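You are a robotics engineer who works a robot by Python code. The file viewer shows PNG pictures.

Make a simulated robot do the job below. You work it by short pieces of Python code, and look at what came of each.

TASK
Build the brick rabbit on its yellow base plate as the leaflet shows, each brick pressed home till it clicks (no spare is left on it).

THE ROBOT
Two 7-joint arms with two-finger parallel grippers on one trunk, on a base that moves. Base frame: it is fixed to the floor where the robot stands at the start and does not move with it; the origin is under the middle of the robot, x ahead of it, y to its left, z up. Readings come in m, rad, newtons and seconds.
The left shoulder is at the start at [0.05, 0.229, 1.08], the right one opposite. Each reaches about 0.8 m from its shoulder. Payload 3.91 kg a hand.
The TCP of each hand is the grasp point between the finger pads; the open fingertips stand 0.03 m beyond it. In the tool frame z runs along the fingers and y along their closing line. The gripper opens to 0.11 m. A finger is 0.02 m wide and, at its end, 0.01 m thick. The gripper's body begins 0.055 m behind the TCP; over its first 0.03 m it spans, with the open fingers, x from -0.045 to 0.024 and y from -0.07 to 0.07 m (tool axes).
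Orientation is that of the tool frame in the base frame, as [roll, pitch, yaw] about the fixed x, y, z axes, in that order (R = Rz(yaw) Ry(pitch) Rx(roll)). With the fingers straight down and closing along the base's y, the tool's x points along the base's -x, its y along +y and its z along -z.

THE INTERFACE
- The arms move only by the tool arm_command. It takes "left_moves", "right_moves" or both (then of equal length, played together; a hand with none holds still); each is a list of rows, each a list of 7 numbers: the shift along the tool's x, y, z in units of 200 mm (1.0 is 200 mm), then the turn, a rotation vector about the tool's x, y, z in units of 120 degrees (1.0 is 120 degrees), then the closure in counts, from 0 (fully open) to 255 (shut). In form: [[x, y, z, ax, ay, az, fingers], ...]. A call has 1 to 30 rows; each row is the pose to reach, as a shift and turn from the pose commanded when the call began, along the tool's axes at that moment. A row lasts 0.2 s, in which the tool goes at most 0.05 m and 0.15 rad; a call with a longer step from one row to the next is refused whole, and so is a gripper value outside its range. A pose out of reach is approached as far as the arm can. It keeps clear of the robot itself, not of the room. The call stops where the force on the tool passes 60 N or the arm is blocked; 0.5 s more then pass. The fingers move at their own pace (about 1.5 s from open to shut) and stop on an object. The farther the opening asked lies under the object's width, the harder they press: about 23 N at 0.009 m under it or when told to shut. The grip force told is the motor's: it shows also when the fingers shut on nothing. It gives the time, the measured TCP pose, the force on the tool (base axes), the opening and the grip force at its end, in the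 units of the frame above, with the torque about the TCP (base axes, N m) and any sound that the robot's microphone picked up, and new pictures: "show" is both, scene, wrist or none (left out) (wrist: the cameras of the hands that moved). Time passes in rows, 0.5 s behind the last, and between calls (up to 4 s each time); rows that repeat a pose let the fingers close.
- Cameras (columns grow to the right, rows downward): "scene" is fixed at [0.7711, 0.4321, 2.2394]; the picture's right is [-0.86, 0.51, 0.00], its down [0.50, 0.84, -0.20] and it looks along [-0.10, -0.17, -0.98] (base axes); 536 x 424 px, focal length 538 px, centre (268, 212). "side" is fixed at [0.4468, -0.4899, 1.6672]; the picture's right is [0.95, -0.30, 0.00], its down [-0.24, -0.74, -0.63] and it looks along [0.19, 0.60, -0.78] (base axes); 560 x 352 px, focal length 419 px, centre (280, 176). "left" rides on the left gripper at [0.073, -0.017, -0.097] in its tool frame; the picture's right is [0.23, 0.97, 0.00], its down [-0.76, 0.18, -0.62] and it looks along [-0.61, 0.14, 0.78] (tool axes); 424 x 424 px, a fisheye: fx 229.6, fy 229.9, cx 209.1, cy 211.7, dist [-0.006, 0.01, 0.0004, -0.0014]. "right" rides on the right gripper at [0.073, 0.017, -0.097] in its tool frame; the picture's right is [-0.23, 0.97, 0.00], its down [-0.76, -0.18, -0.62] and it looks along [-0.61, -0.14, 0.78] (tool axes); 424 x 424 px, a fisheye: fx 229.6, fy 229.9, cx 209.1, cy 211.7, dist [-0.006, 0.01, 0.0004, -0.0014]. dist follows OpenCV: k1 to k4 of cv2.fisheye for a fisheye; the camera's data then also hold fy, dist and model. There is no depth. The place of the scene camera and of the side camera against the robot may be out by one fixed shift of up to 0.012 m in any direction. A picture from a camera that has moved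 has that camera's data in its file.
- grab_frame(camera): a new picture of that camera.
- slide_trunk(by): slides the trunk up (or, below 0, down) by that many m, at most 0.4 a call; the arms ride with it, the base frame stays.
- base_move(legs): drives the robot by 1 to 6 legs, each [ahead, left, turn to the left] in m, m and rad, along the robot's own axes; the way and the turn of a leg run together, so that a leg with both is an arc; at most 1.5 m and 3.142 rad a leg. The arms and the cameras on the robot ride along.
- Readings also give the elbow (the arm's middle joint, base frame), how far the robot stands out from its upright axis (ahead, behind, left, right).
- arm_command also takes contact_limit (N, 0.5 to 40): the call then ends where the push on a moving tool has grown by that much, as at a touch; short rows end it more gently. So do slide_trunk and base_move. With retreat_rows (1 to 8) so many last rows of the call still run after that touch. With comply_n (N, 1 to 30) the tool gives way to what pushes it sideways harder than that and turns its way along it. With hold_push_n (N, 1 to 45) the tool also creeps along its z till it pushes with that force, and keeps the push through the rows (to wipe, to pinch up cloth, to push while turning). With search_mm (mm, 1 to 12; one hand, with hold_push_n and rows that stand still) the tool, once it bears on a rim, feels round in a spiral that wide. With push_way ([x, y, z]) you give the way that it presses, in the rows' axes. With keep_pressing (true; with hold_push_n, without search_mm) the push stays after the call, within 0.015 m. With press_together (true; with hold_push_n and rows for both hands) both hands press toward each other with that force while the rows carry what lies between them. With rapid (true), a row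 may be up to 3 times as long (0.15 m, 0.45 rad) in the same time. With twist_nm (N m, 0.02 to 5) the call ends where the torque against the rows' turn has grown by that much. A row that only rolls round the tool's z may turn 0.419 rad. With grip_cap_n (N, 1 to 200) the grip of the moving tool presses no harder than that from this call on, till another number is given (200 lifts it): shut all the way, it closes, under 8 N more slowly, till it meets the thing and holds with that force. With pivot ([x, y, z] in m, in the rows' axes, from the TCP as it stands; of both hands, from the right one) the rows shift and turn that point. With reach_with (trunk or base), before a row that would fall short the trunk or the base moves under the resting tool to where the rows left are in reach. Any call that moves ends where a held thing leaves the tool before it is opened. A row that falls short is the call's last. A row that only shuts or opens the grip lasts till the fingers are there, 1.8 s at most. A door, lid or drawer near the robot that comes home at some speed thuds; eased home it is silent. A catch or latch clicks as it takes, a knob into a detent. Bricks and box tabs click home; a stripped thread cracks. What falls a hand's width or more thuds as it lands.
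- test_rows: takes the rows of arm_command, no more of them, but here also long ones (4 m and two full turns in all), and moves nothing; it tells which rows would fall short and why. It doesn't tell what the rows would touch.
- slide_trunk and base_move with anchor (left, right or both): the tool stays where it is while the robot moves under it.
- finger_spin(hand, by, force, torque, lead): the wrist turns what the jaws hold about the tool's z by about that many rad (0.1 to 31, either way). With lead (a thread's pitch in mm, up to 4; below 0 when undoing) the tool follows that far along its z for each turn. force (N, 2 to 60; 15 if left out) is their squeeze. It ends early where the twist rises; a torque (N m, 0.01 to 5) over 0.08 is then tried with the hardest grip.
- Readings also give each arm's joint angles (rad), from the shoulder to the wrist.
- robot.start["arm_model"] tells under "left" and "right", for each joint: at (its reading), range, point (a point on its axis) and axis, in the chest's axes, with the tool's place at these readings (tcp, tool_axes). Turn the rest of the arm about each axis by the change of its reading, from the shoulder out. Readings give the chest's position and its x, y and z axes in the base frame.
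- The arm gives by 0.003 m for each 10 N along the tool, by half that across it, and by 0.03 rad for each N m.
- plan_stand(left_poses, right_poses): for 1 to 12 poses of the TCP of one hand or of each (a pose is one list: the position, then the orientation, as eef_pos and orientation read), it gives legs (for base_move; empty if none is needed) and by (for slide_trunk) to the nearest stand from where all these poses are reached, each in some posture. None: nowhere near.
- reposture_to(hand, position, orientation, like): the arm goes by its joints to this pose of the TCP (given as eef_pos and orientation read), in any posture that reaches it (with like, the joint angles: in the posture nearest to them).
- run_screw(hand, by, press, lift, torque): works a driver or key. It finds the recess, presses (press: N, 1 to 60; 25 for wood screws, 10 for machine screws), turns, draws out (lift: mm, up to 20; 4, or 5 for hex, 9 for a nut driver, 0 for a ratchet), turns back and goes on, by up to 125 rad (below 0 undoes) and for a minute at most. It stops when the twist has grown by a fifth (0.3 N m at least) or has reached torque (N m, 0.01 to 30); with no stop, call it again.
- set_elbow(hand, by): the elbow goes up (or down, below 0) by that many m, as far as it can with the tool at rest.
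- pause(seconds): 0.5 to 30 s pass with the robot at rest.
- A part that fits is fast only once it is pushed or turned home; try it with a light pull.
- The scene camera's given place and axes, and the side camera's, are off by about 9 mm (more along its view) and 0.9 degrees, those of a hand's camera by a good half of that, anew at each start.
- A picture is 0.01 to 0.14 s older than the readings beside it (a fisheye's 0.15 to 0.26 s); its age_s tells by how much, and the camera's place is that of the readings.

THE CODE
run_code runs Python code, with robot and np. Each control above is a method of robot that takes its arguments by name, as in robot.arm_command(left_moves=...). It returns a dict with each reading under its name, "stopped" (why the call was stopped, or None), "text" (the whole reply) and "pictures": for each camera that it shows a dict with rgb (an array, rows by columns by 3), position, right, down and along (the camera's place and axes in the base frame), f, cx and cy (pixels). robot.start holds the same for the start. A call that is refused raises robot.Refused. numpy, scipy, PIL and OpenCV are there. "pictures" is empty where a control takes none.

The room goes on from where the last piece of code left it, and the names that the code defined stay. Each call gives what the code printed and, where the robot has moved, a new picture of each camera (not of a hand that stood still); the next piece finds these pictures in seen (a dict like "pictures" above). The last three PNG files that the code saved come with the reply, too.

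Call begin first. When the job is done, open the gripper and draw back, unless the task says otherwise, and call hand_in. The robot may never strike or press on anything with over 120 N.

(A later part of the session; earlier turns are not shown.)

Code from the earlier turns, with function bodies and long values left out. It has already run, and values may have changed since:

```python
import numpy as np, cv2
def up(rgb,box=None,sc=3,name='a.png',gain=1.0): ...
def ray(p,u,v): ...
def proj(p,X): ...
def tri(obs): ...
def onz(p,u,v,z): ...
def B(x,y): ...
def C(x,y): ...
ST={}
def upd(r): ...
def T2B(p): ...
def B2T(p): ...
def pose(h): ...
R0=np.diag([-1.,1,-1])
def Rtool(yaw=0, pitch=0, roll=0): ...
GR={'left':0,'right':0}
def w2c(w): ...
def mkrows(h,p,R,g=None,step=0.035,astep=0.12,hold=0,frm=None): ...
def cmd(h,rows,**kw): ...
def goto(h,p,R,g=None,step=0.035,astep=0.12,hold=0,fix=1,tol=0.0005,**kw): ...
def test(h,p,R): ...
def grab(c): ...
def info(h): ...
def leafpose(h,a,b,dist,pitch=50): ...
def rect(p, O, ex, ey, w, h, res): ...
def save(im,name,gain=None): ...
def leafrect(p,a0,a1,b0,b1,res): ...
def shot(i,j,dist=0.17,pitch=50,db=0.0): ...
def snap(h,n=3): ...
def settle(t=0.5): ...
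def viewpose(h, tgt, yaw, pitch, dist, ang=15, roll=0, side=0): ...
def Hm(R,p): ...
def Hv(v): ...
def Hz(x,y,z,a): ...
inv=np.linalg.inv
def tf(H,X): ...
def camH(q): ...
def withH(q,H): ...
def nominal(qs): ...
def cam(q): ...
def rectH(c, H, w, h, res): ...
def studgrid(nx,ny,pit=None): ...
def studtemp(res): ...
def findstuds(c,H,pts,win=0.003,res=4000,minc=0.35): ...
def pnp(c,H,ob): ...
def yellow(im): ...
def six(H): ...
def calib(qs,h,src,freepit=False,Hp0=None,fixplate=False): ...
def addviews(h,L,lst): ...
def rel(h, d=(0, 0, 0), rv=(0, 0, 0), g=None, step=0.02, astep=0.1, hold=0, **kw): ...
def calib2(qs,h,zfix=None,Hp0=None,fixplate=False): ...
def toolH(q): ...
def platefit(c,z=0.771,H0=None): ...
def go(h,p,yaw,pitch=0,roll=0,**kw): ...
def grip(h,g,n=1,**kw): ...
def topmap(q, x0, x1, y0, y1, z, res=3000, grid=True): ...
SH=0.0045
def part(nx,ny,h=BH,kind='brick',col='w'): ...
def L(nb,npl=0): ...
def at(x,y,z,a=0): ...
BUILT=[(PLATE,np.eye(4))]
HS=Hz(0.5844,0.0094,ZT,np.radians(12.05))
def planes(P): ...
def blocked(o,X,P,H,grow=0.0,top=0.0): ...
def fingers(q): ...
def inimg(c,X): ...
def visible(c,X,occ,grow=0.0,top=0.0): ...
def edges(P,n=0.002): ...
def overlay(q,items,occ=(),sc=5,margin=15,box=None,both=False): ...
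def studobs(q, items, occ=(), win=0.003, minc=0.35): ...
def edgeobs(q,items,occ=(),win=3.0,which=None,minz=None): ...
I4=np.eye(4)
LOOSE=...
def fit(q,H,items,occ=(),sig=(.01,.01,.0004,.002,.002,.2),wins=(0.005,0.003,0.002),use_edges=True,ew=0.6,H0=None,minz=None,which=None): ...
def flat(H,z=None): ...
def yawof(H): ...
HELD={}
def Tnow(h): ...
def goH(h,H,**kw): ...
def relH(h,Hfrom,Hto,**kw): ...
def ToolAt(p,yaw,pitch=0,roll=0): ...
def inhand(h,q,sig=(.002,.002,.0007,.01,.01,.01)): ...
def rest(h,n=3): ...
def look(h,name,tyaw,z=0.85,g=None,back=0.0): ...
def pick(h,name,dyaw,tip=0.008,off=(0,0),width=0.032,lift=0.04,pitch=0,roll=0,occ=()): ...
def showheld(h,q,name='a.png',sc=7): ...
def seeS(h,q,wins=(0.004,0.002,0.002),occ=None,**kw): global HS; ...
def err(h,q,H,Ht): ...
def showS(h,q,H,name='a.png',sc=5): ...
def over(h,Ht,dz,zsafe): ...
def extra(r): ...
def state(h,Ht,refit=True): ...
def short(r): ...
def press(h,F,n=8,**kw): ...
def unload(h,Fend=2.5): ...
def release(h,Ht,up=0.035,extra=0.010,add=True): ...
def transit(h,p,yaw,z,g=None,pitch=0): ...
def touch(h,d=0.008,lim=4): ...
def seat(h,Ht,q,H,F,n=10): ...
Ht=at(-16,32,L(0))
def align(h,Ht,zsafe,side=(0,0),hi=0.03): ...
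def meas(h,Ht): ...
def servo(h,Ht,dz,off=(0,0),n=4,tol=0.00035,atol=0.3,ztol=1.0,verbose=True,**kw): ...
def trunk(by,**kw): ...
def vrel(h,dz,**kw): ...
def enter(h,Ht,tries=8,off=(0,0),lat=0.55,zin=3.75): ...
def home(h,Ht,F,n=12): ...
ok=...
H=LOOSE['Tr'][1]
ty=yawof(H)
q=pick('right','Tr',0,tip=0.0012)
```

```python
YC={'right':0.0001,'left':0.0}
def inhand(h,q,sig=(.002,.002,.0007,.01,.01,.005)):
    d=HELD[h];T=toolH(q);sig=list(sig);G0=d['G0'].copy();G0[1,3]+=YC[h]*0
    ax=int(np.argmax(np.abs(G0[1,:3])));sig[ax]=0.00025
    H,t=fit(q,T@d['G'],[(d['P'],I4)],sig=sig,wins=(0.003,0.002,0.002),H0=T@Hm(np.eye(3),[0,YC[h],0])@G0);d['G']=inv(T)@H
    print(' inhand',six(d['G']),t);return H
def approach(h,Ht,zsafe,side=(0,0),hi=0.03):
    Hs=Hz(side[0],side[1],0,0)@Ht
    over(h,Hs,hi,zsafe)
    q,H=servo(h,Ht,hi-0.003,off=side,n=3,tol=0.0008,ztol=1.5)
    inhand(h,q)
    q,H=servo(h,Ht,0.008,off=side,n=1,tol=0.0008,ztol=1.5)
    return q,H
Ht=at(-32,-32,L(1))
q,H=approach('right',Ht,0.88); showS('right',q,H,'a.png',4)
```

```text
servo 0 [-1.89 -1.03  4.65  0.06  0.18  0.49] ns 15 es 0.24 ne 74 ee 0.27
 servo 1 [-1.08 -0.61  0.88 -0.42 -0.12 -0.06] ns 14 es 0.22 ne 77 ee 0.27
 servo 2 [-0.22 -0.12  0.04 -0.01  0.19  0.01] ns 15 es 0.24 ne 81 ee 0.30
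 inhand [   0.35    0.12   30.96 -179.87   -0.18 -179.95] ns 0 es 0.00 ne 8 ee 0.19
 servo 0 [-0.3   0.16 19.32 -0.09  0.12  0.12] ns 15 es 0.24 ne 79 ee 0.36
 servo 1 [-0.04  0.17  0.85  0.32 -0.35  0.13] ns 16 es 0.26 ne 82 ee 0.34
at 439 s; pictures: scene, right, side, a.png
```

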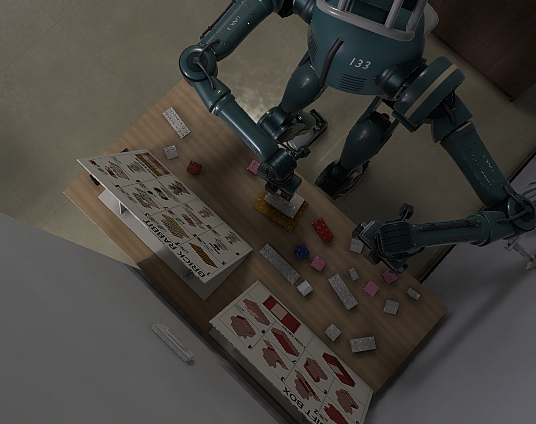

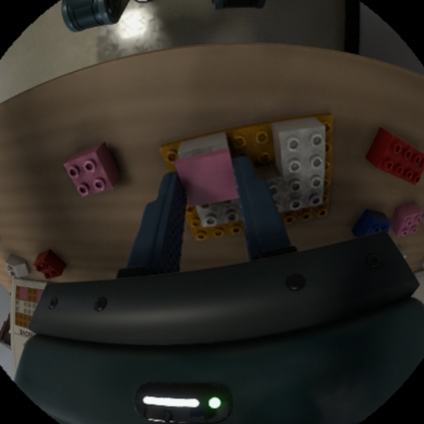

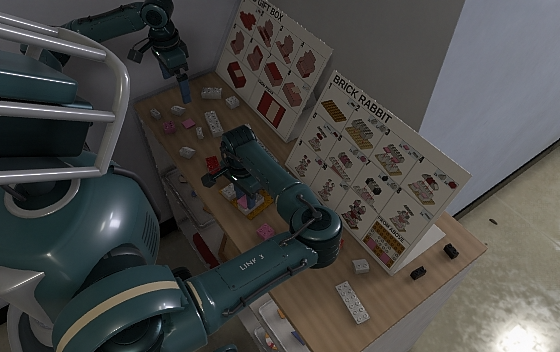

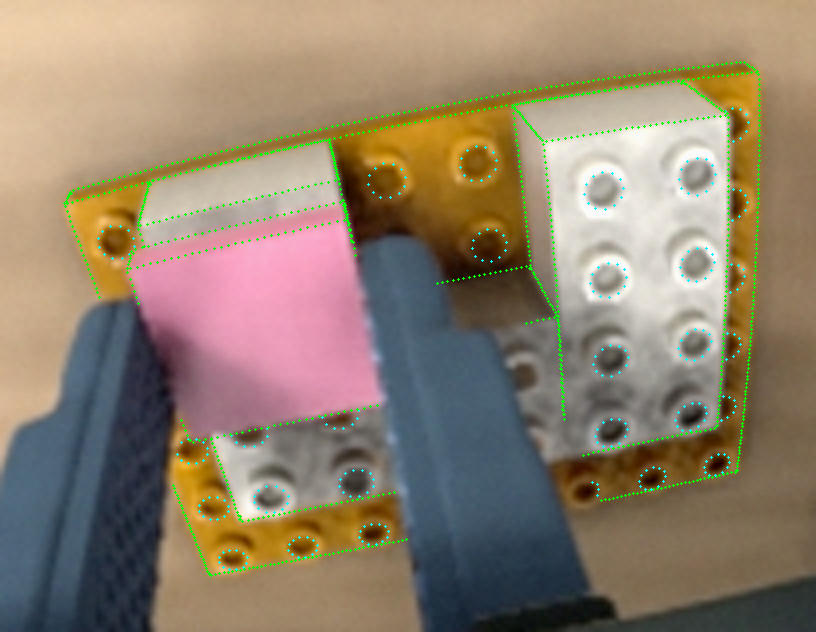

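```python
def state(h,Ht,refit=True):
    q=rest(h)
    if refit: inhand(h,q,sig=(.002,.002,.002,.02,.02,.01))
    H,t=seeS(h,q);print(' state',six(err(h,q,H,Ht)),t,'F',ST[h+'_ft_force'],'Tq',ST[h+'_torque'],'S',six(HS)[[0,1,5]]);return q,H
ok=enter('right',Ht,tries=5)
if ok: ok=home('right',Ht,17,10)
if ok: q,H=release('right',Ht); showS('right',q,H,'a.png',4)
```

```text
servo 2 [ 0.13  0.11  0.13 -0.08  0.1   0.06] ns 16 es 0.26 ne 82 ee 0.31
 down [-0.06 -0.02  3.46 -0.06  0.05  0.1 ] F [0.2, -0.4, 5.4]
 press 17 F [-0.3, -3.2, 17.3] z 0.8173 heard: click
 inhand [   0.15    0.1    31.04 -179.59   -0.04 -179.74] ns 0 es 0.00 ne 10 ee 0.36
 state [ 0.11  0.16  0.04  0.12 -0.23 -0.21] ns 18 es 0.25 ne 84 ee 0.43 F [-0.2, -4.1, 17.2] Tq [-0.12, 0.08, 0.01] S [590.51   9.85  10.79]
 unloaded [0.5 1.  2.8]
 placed [-0.61  0.06  1.65  0.02  0.31 -0.78] ns 0 es 0.00 ne 21 ee 0.27 | S [590.44   9.12  10.72] ns 16 es 0.40 ne 127 ee 0.37
at 452 s; pictures: scene, right, side, a.png
```

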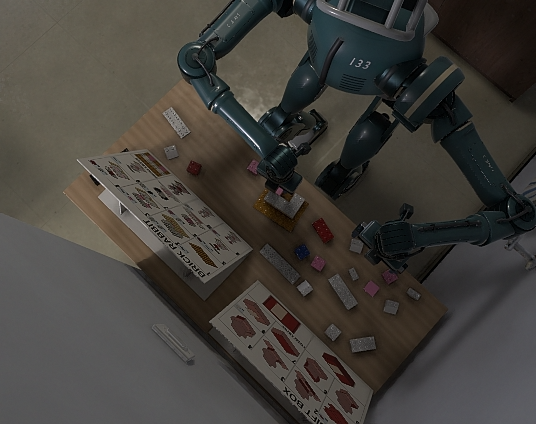

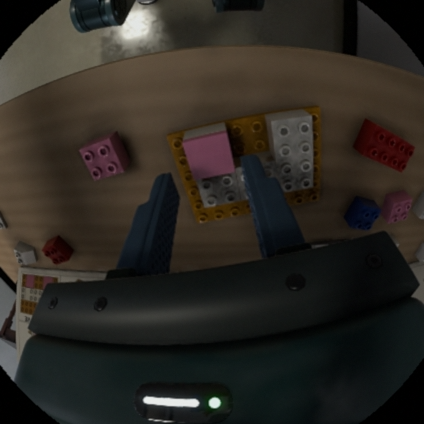

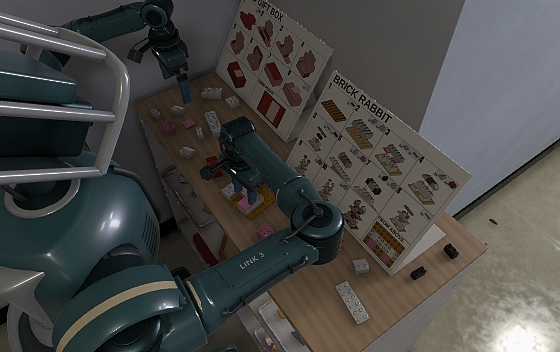

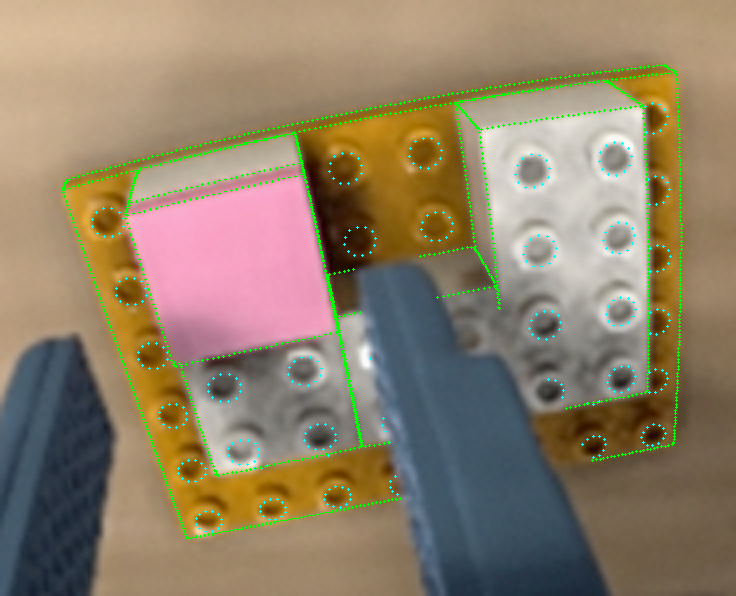

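```python
def park(h,z=0.98):
    T=Tnow(h);y=yawof(T@Hm(R0,[0,0,0]))
    if T[2,3]<z-0.003: goH(h,Hz(0,0,z-T[2,3],0)@T,fix=0)
    go(h,[0.57,-0.28 if h=='right' else 0.29,z],-45 if h=='right' else -20,fix=0)
park('right',0.95)
H=LOOSE['Tl'][1]; ty=yawof(H)
transit('left',H[:2,3],ty,0.90,w2c(0.044))
q=look('left','Tl',ty)
q=pick('left','Tl',0,tip=0.0012); showheld('left',q,'b.png',7); info('left')
```

```text
look Tl [581.52 346.44 759.86   0.     0.     3.55] ns 0 es 0.00 ne 18 ee 0.07
pre [583.05 346.54 759.39   0.     0.01   3.62] ns 0 es 0.00 ne 18 ee 0.16
open [  -1.08    1.1    31.07 -179.89   -0.04  179.77] ns 0 es 0.00 ne 18 ee 0.23
left T [0.5809 0.3453 0.7917] z [ 0.0027  0.0048 -1.    ] y [-0.0616  0.9981  0.0046] F [0.9, 0.4, -0.2] w 0.031 gf 23.2 elb [0.3007 0.4274 1.0528] q [0.906, 1.382, -1.173, 1.731, 1.405, -1.337, 0.412]
 inhand [  -1.03   -0.07   31.48 -179.9    -0.21  179.96] ns 0 es 0.00 ne 8 ee 0.23
left T [0.5799 0.3445 0.8311] z [ 0.0007  0.0046 -1.    ] y [-0.0636  0.998   0.0046] F [-0.5, -0.4, -0.2] w 0.031 gf 22.6 elb [0.2952 0.4297 1.0672] q [0.96, 1.412, -1.121, 1.772, 1.445, -1.438, 0.414]
at 464 s; pictures: scene, right, left, side, b.png
```

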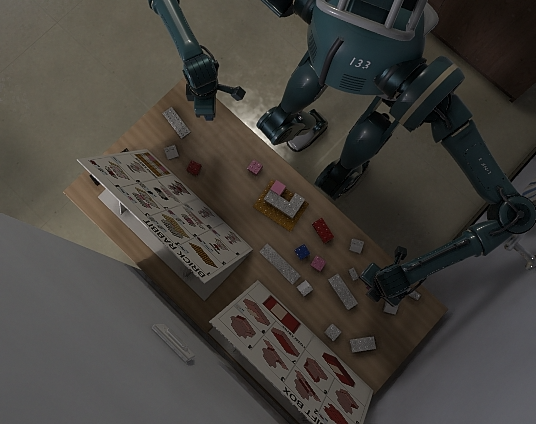

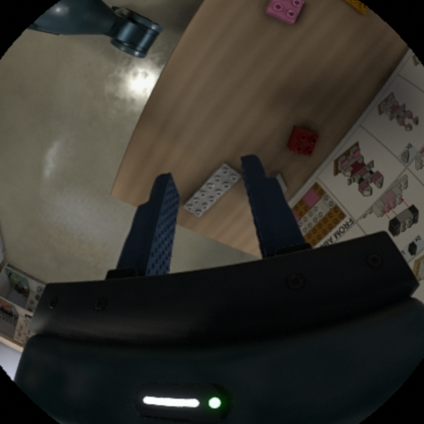

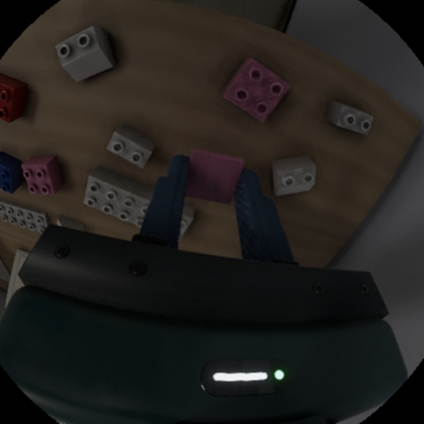

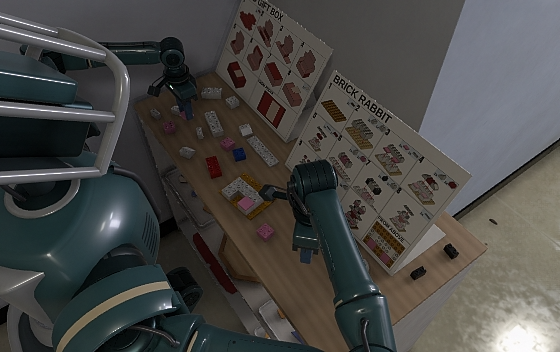

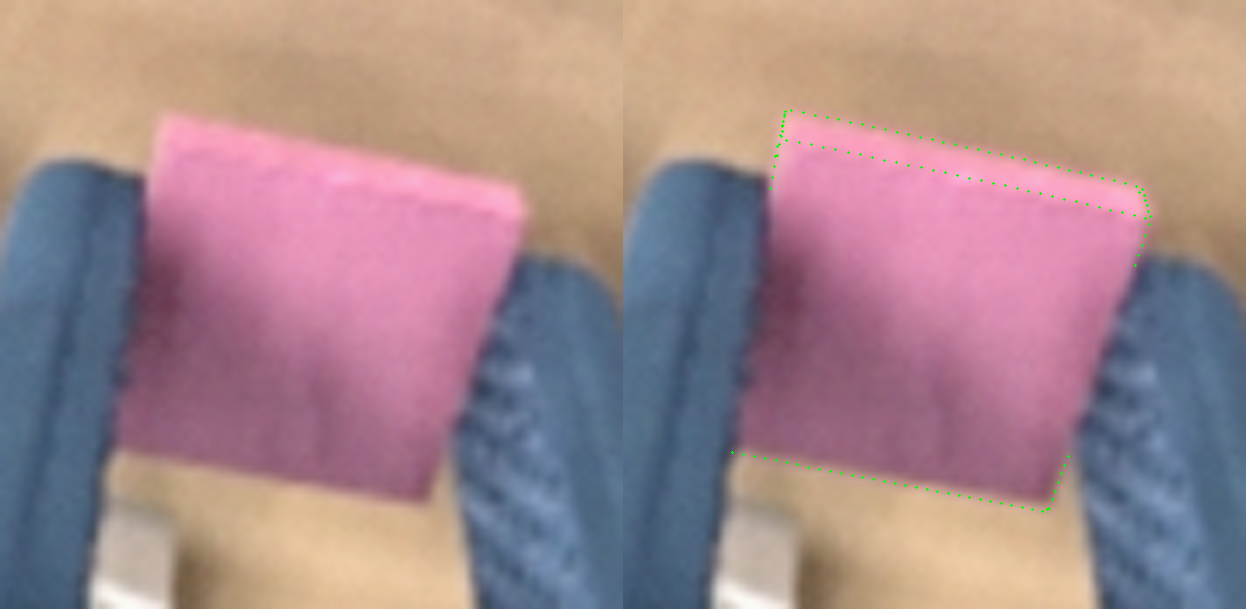

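```python
Ht=at(-32,32,L(1))
q,H=approach('left',Ht,0.88); showS('left',q,H,'a.png',4)
ok=enter('left',Ht,tries=5)
if ok: ok=home('left',Ht,17,10)
if ok: q,H=release('left',Ht); showS('left',q,H,'b.png',4)
```

```text
servo 0 [-0.87 -0.29  4.87  0.02  0.13  0.05] ns 11 es 0.26 ne 94 ee 0.35
 servo 1 [-0.8  -0.26  0.66  0.03  0.1  -0.07] ns 9 es 0.21 ne 95 ee 0.36
 servo 2 [-0.75 -0.3   0.65 -0.01  0.05 -0.06] ns 10 es 0.29 ne 99 ee 0.35
 servo 3 [ 0.01  0.22 -0.48 -0.02  0.14  0.04] ns 9 es 0.21 ne 95 ee 0.36
 inhand [  -0.97   -0.14   31.31 -179.84   -0.11  179.95] ns 0 es 0.00 ne 7 ee 0.14
 servo 0 [-0.07  0.18 18.85  0.06 -0.01  0.04] ns 9 es 0.18 ne 95 ee 0.34
 servo 1 [-0.11 -0.1   0.23 -0.3  -0.28  0.05] ns 11 es 0.31 ne 88 ee 0.31
 servo 1 [ 0.03  0.04  0.5   0.14 -0.06  0.02] ns 10 es 0.32 ne 91 ee 0.30
 down [-0.25  0.02  3.68  0.14  0.05 -0.23] F [-1.6, -0.2, 4.1]
 press 17 F [-1.7, 1.2, 16.3] z 0.817 heard: click
 inhand [  -1.3    -0.03   31.64 -179.86   -0.3   179.88] ns 0 es 0.00 ne 8 ee 0.55
 state [ 0.12 -0.05 -0.05  0.08  0.04 -0.08] ns 8 es 0.41 ne 88 ee 0.34 F [-2.7, 1.2, 16.0] Tq [0.0, 0.11, 0.0] S [592.7    8.64  11.2 ]
 unloaded [0.4 0.3 2.9]
 placed [-0.67 -0.11  1.89  0.29  0.32  0.23] ns 0 es 0.00 ne 21 ee 0.32 | S [592.29   9.54  11.13] ns 12 es 0.28 ne 133 ee 0.32
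at 487 s; pictures: scene, left, side, a.png, b.png
```

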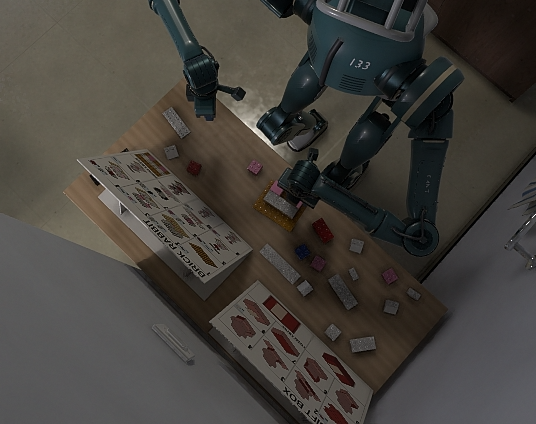

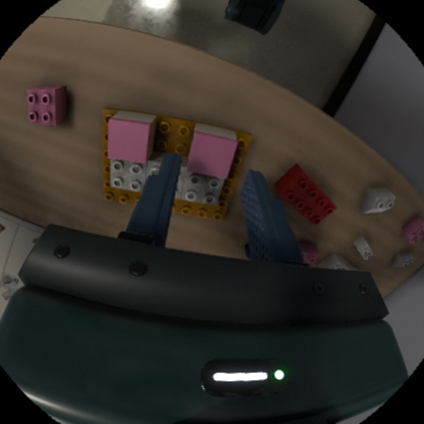

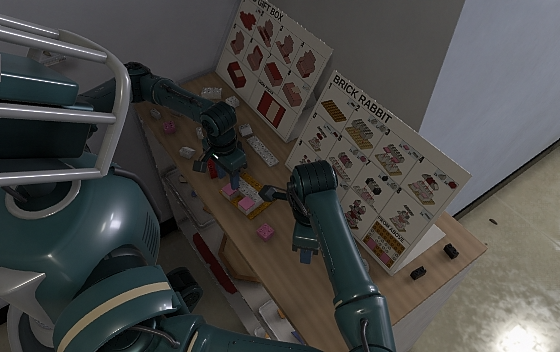

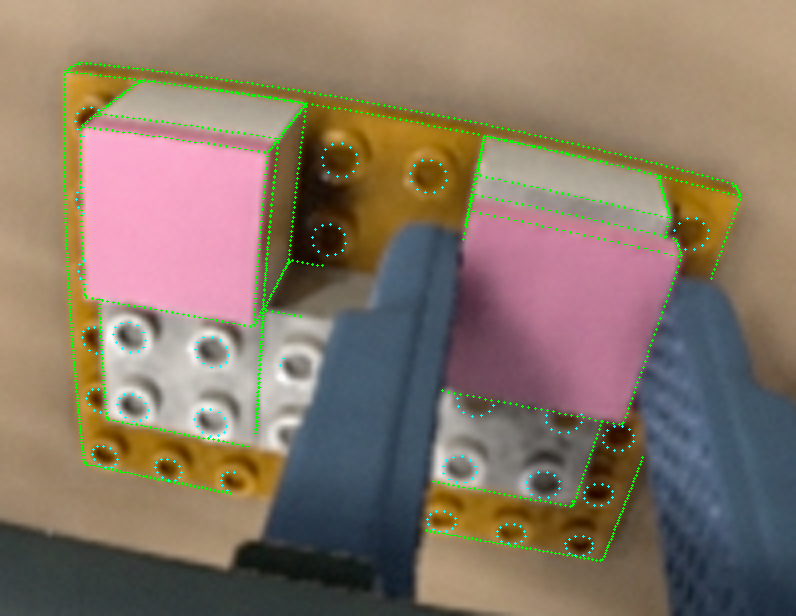

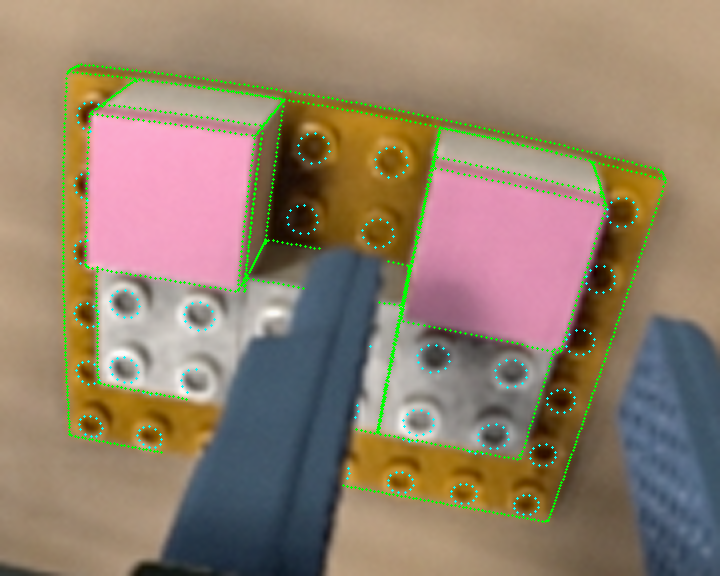

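```python
H=LOOSE['W26'][1]; ty=yawof(H)-90
transit('left',H[:2,3],ty,0.88,w2c(0.044))
q=look('left','W26',ty)
q=pick('left','W26',-90); showheld('left',q,'b.png',5); info('left')
Ht=at(0,0,L(1))
q,H=approach('left',Ht,0.89,side=(0.0015,0)); showS('left',q,H,'a.png',4)
```

```text
look W26 [644.29 295.24 760.06   0.04   0.   -12.05] ns 12 es 0.12 ne 42 ee 0.13
pre [644.38 295.86 758.82   0.06   0.   -11.89] ns 12 es 0.13 ne 45 ee 0.19
open [  -0.6    -1.32   39.03 -179.88    0.     90.17] ns 10 es 0.15 ne 39 ee 0.20
left T [0.6457 0.2964 0.7993] z [ 0.0002 -0.0021 -1.    ] y [ 0.9789 -0.2043  0.0006] F [-0.1, -0.2, -0.6] w 0.0306 gf 23.4 elb [0.3678 0.4013 1.0346] q [1.11, 1.15, -1.295, 1.578, 1.386, -1.426, -1.356]
 inhand [ -0.75   0.3   39.35 179.89   0.21  89.87] ns 9 es 0.17 ne 21 ee 0.51
left T [0.6467 0.2954 0.8397] z [ 0.0004 -0.0011 -1.    ] y [ 0.9789 -0.2043  0.0006] F [-0.1, 0.2, -0.4] w 0.0306 gf 22.9 elb [0.3672 0.4004 1.0453] q [1.169, 1.169, -1.255, 1.613, 1.415, -1.522, -1.347]
 servo 0 [ 1.66  2.13  4.31 -0.05 -0.13 -0.35] ns 6 es 0.29 ne 82 ee 0.21
 servo 1 [-0.45  0.36  1.12 -0.2   0.26  0.19] ns 5 es 0.15 ne 62 ee 0.22
 inhand [  -0.47    0.03   38.77 -179.88    0.05   89.85] ns 9 es 0.23 ne 19 ee 0.22
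 servo 0 [-0.7   0.79 20.69 -0.05  0.45  0.14] ns 5 es 0.18 ne 69 ee 0.23
 servo 1 [-0.46  0.93 -0.45  0.14 -0.09  0.34] ns 8 es 0.20 ne 70 ee 0.23
at 507 s; pictures: scene, left, side, b.png, a.png
```

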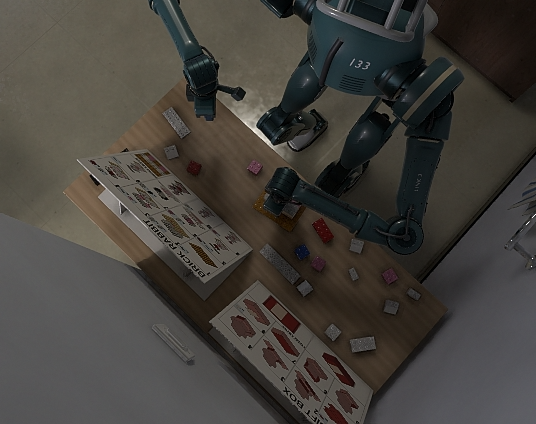

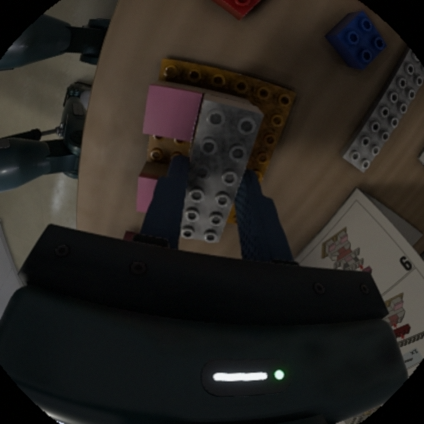

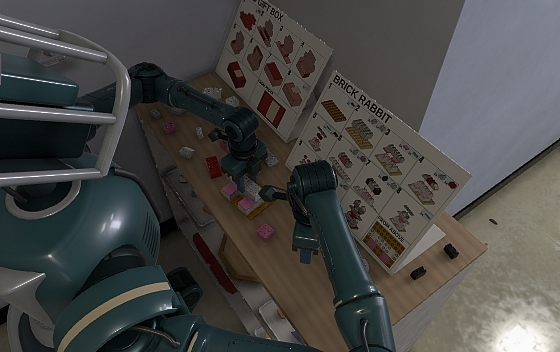

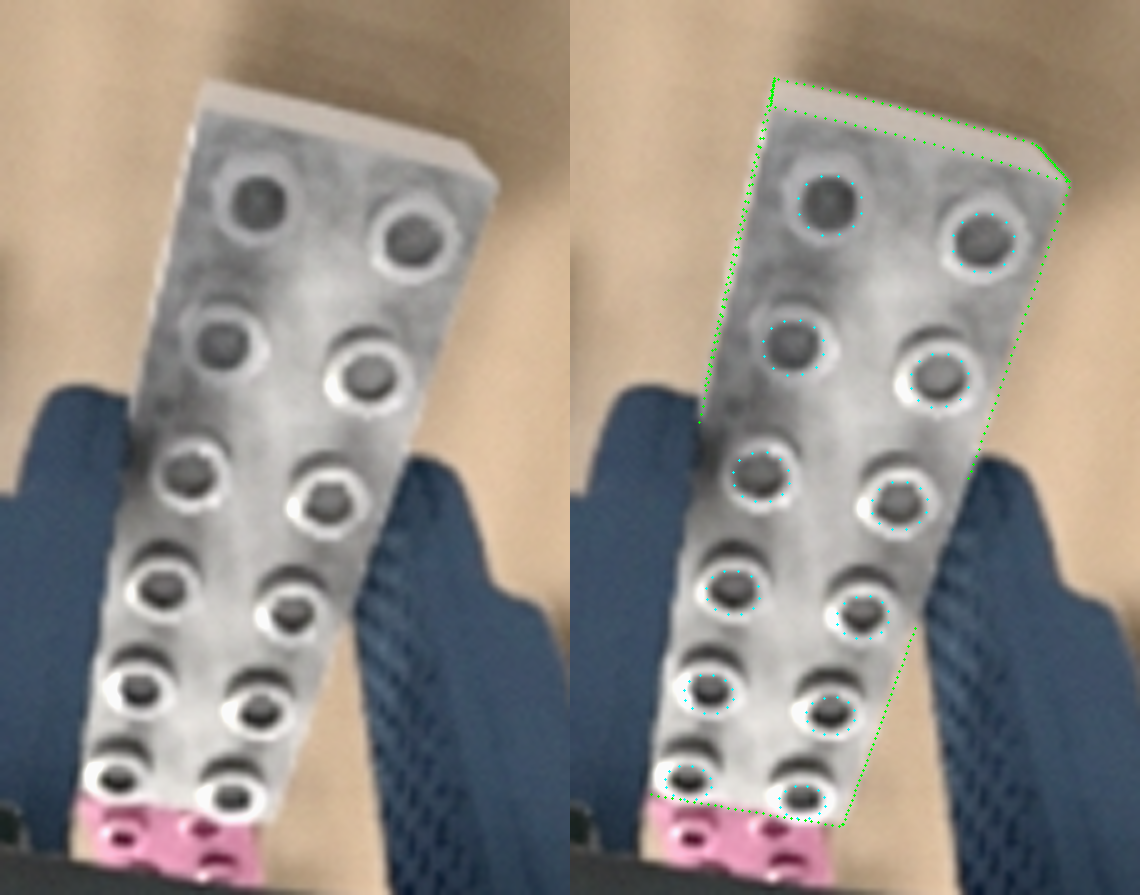

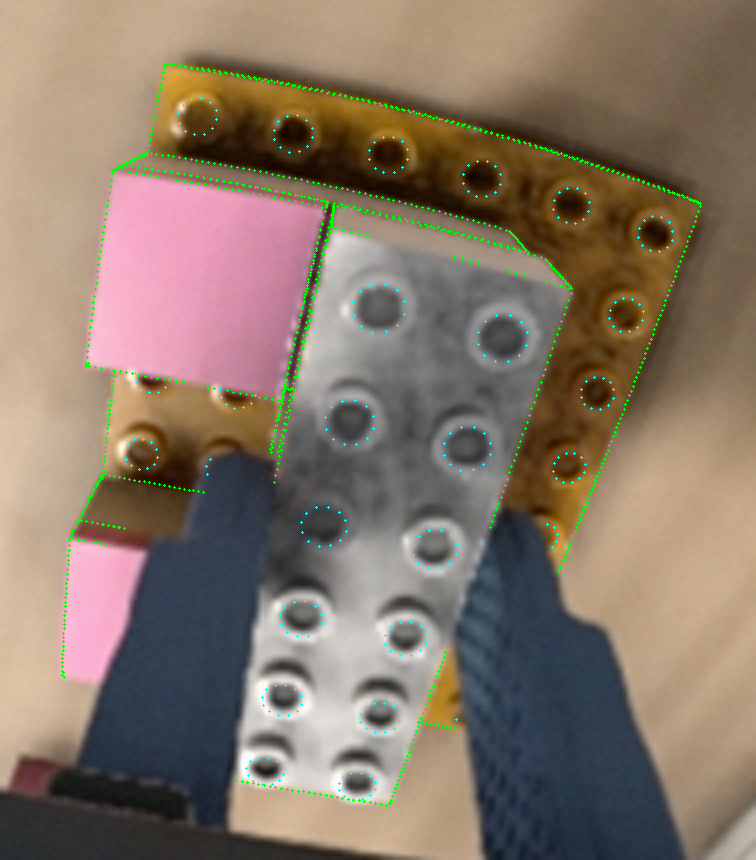

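```python
q,H=servo('left',Ht,0.0055,off=(0.001,0),n=3,tol=0.0006,atol=0.25)
ok=enter('left',Ht,tries=6,off=(0.0001,0))
if ok: ok=home('left',Ht,26,10)
```

```text
servo 0 [ 0.05  0.99  2.12  0.07 -0.05  0.29] ns 8 es 0.24 ne 72 ee 0.20
 servo 1 [ 0.48  0.04  0.04  0.12 -0.08  0.27] ns 8 es 0.22 ne 73 ee 0.20
 servo 2 [ 0.6   0.08 -0.21 -0.16 -0.4  -0.19] ns 9 es 0.23 ne 72 ee 0.24
 servo 3 [-0.36 -0.62  0.69  0.11 -0.07 -0.21] ns 8 es 0.22 ne 65 ee 0.20
 servo 6 [-0.    0.27  0.78  0.04  0.04  0.05] ns 8 es 0.28 ne 66 ee 0.26
 down [-0.33  0.04  4.28  0.02  0.04 -0.09] F [-0.7, 0.5, 5.2]
 servo 8 [-0.8   0.07  2.45  0.1  -0.03 -0.22] ns 4 es 0.54 ne 47 ee 0.32
 down [-0.42 -0.01  4.31  0.   -0.07 -0.07] F [-0.4, 0.4, -0.5]
 servo 8 [-0.65  0.    0.73  0.05 -0.08 -0.13] ns 5 es 0.45 ne 54 ee 0.27
 down [-0.38 -0.03  4.18  0.08 -0.06 -0.07] F [-1.0, 0.6, -1.1]
 servo 8 [-0.55 -0.09 -0.59  0.11 -0.04 -0.06] ns 6 es 0.33 ne 50 ee 0.25
 down [-0.34 -0.09  4.22  0.09 -0.07 -0.04] F [-0.5, -0.3, -0.6]
 servo 8 [-0.49 -0.01 -1.41 -0.08 -0.09 -0.07] ns 8 es 0.21 ne 59 ee 0.20
 down [-0.43 -0.    4.44 -0.08 -0.1  -0.05] F [0.3, -0.9, -0.9]
 servo 8 [-0.27  0.28  5.6   0.   -0.29 -0.27] ns 4 es 1.08 ne 58 ee 0.54
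 down [-0.4   0.09  4.43  0.02 -0.1  -0.12] F [-0.4, 0.5, 4.9]
at 579 s; pictures: scene, left, side
```

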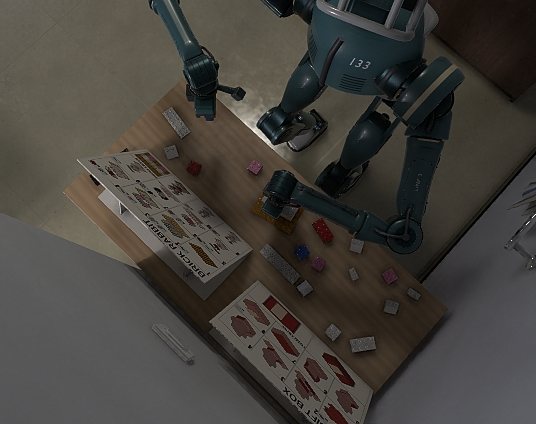

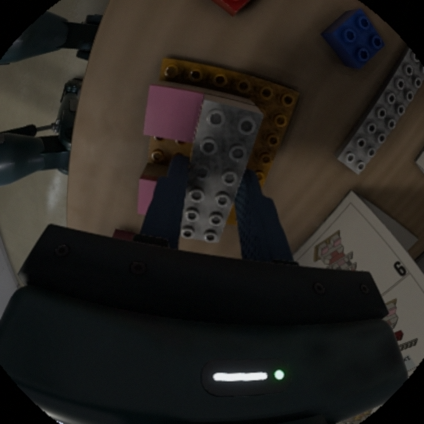

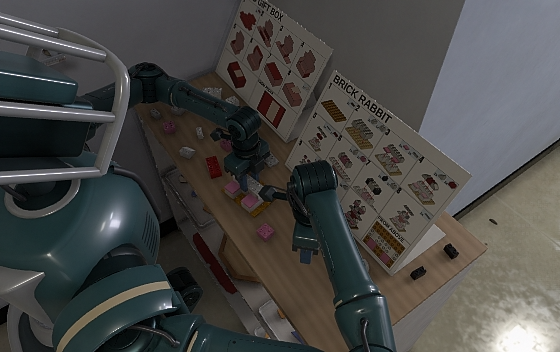

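```python
settle(1.5); info('left')
r=vrel('left',-0.008,step=0.001,contact_limit=4); settle(1); info('left')
q,H=state('left',Ht); print(six(H)); showS('left',q,H,'a.png',4)
```

```text
left T [0.6015 0.0104 0.8296] z [ 0.0006  0.0001 -1.    ] y [0.9747 0.2233 0.0006] F [-0.1, 0.1, -1.2] w 0.0306 gf 22.8 elb [0.4791 0.288  1.001 ] q [1.197, 0.618, -1.363, 1.885, 1.279, -1.649, -0.115]
STOPPED left stopped in row 5 (left hand): the force on the tool changed by as much as was asked; the commanded pose now lies on the row's line, as far along as the tool got
left T [0.6    0.0109 0.8281] z [ 0.0006  0.0001 -1.    ] y [0.9747 0.2233 0.0006] F [0.2, -0.7, -0.2] w 0.0306 gf 22.9 elb [0.481  0.2875 1.0028] q [1.196, 0.618, -1.365, 1.883, 1.276, -1.648, -0.115]
 inhand [ -0.81   0.17  39.09 179.76   0.29  90.01] ns 9 es 0.22 ne 21 ee 0.25
 state [-0.29 -0.24  4.06 -0.33 -0.38 -0.28] ns 8 es 0.22 ne 72 ee 0.31 F [1.0, 0.4, -0.2] Tq [0.0, -0.01, -0.01] S [601.    10.07  13.2 ]
[601.    10.07 759.35   0.13   0.06  13.2 ]
at 583 s; pictures: scene, side, a.png
```

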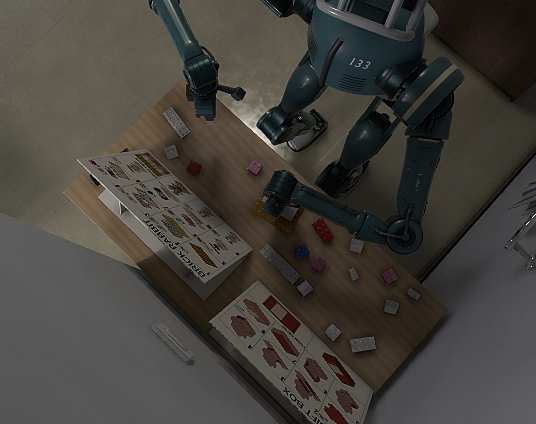

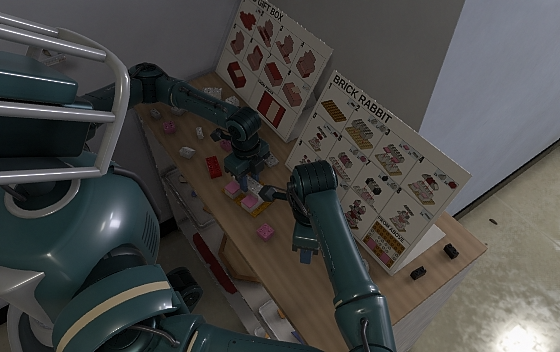

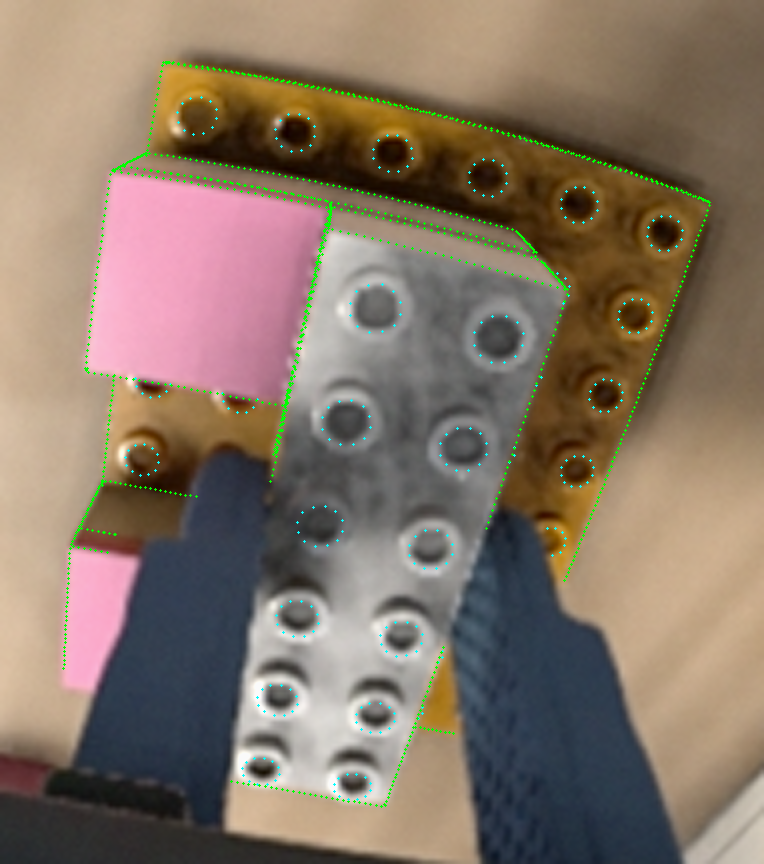

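```python
ok=home('left',Ht,26,10)
```

```text
press 26 F [-4.8, 1.3, 25.1] z 0.8273 
 inhand [ -0.85   0.17  39.13 179.74   0.28  90.  ] ns 9 es 0.21 ne 21 ee 0.25
 state [-0.26 -0.25  3.52 -0.46 -0.59 -0.31] ns 8 es 0.22 ne 74 ee 0.33 F [-5.5, 2.3, 25.9] Tq [0.05, 0.18, -0.02] S [600.45  10.62  13.32]
at 586 s; pictures: scene, side
```

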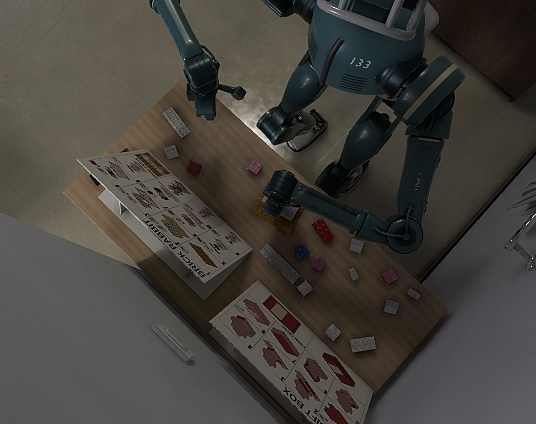

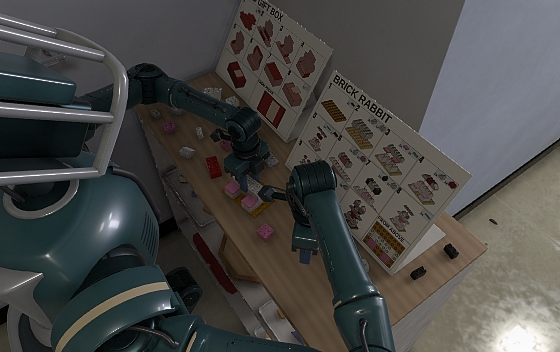

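```python
def letgo(h,up=0.03,extra=0.010):
    unload(h);w=ST[h+'_grip_width'];grip(h,w2c(w+extra));grip(h,GR[h],1);d=HELD.pop(h)
    vrel(h,up,step=0.005,contact_limit=5);return d
def partpose(h,q,H,P,Ht,dz=0.0,others=None):
    oth=BUILT if others is None else others
    H2,t2=fit(q,H@Hz(0,0,dz,0)@Ht,[(P,I4)],[(p,H@Hp) for p,Hp in oth],sig=(.001,.001,.003,.03,.03,.01),wins=(0.003,0.002))
    e=six(inv(H@Ht)@H2);print(' part',e,t2);return e,H2
def toppress(h,P,Ht,F,off=(0,0),dz=0.0035,n=12,tyaw=-90):
    # shut fingers over the studs of a part that sits dz high
    grip(h,255);grip(h,255,1)
    q=rest(h);occ=[(P,HS@Hz(0,0,dz,0)@Ht)];H,t=seeS(h,q,occ=occ)
    top=P['h']+(0 if P['kind']=='tile' else SH)
    Tg=ToolAt(tf(H@Ht,[off[0],off[1],top+dz+0.003+0.0305]),yawof(H)+tyaw)
    relH(h,toolH(q),Tg,step=0.004,contact_limit=4)
    q=rest(h);H,t=seeS(h,q,occ=occ);print(' tip at',tf(inv(H@Ht)@toolH(q),[0,0,0.0305])*1000-[0,0,top*1000])
    r=press(h,F,n);q=rest(h);H,t=seeS(h,q,occ=occ,wins=(0.005,0.003,0.002));print(' tip at',tf(inv(H@Ht)@toolH(q),[0,0,0.0305])*1000-[0,0,top*1000],ST[h+'_ft_force'],ST[h+'_torque'])
    return 'click' in r['text']
d=letgo('left')
ok=toppress('left',d['P'],Ht,44,n=14)
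```

```text
unloaded [ 0.4 -1.1  1.7]
 tip at [ 0.0222 -0.5966  7.0118]
 press 44 F [-6.1, 3.3, 42.6] z 0.8394 heard: click
 tip at [ 0.2002 -0.7836 -0.1295] [-6.1, 3.0, 45.7] [-0.01, 0.42, 0.0]
at 600 s; pictures: scene, left, side
```

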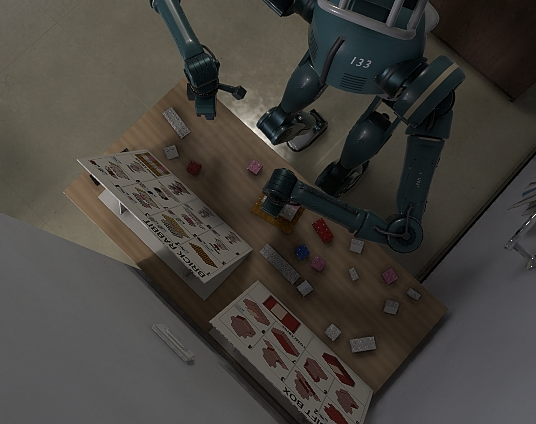

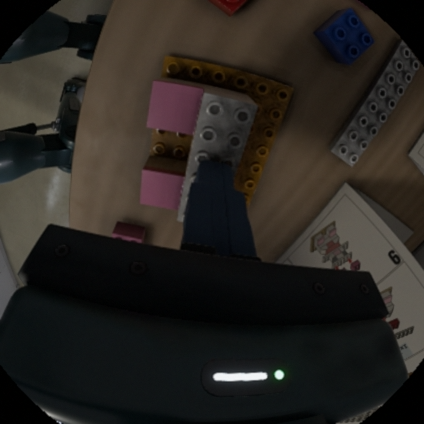

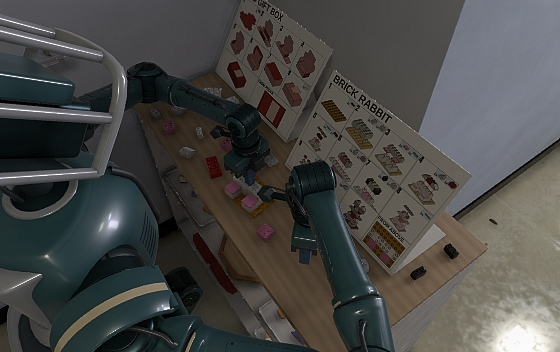

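```python
unload('left'); vrel('left',0.04); grip('left',w2c(0.06))
q=rest('left');H,t=seeS('left',q,occ=[(d['P'],HS@Ht)]); partpose('left',q,H,d['P'],Ht)
BUILT.append((d['P'],Ht));LOOSE.pop(d['name'],None)
def sideview(h,tgt,yaw,pitch,dist,ang=5,side=0.0,name='a.png',sc=5,zs=None):
    p,R=viewpose(h,tgt,yaw,pitch,dist,ang,0,side);t=test(h,p,R);print(B2T(p),t[:120])
    if not t.startswith('every'): return
    goto(h,p,R,fix=0);q=rest(h,4);H,t=seeS(h,q);print(six(H),t)
    im=overlay(q,[(P,H@Hp) for P,Hp in BUILT],sc=sc,both=True);save(im[::-1,::-1],name,1);return q,H
go('left',[0.55,0.03,0.92],0,fix=0,g=0)
sideview('left',tf(HS,[-0.02,0,0.025]),13,45,0.21,ang=8,side=0.1); info('left')
```

```text
unloaded [ 0.7 -0.4  1.8]
 part [-0.14  0.69  1.8   1.04  0.11  0.27] ns 12 es 0.13 ne 40 ee 0.41
[ 0.5372 -0.0076  0.8938] every row is in reach
[601.87  12.72 759.1    0.03   0.16  13.14] ns 17 es 0.29 ne 145 ee 0.43
left T [ 0.5374 -0.0066  0.8943] z [ 0.6851  0.1589 -0.7109] y [-0.2214  0.9752  0.0047] F [-0.3, 0.5, 0.5] w 0.1102 gf 0.0 elb [0.5212 0.2357 1.0824] q [1.564, 0.429, -1.843, 2.452, 0.747, -1.904, 2.213]
at 614 s; pictures: scene, left, side, a.png
```

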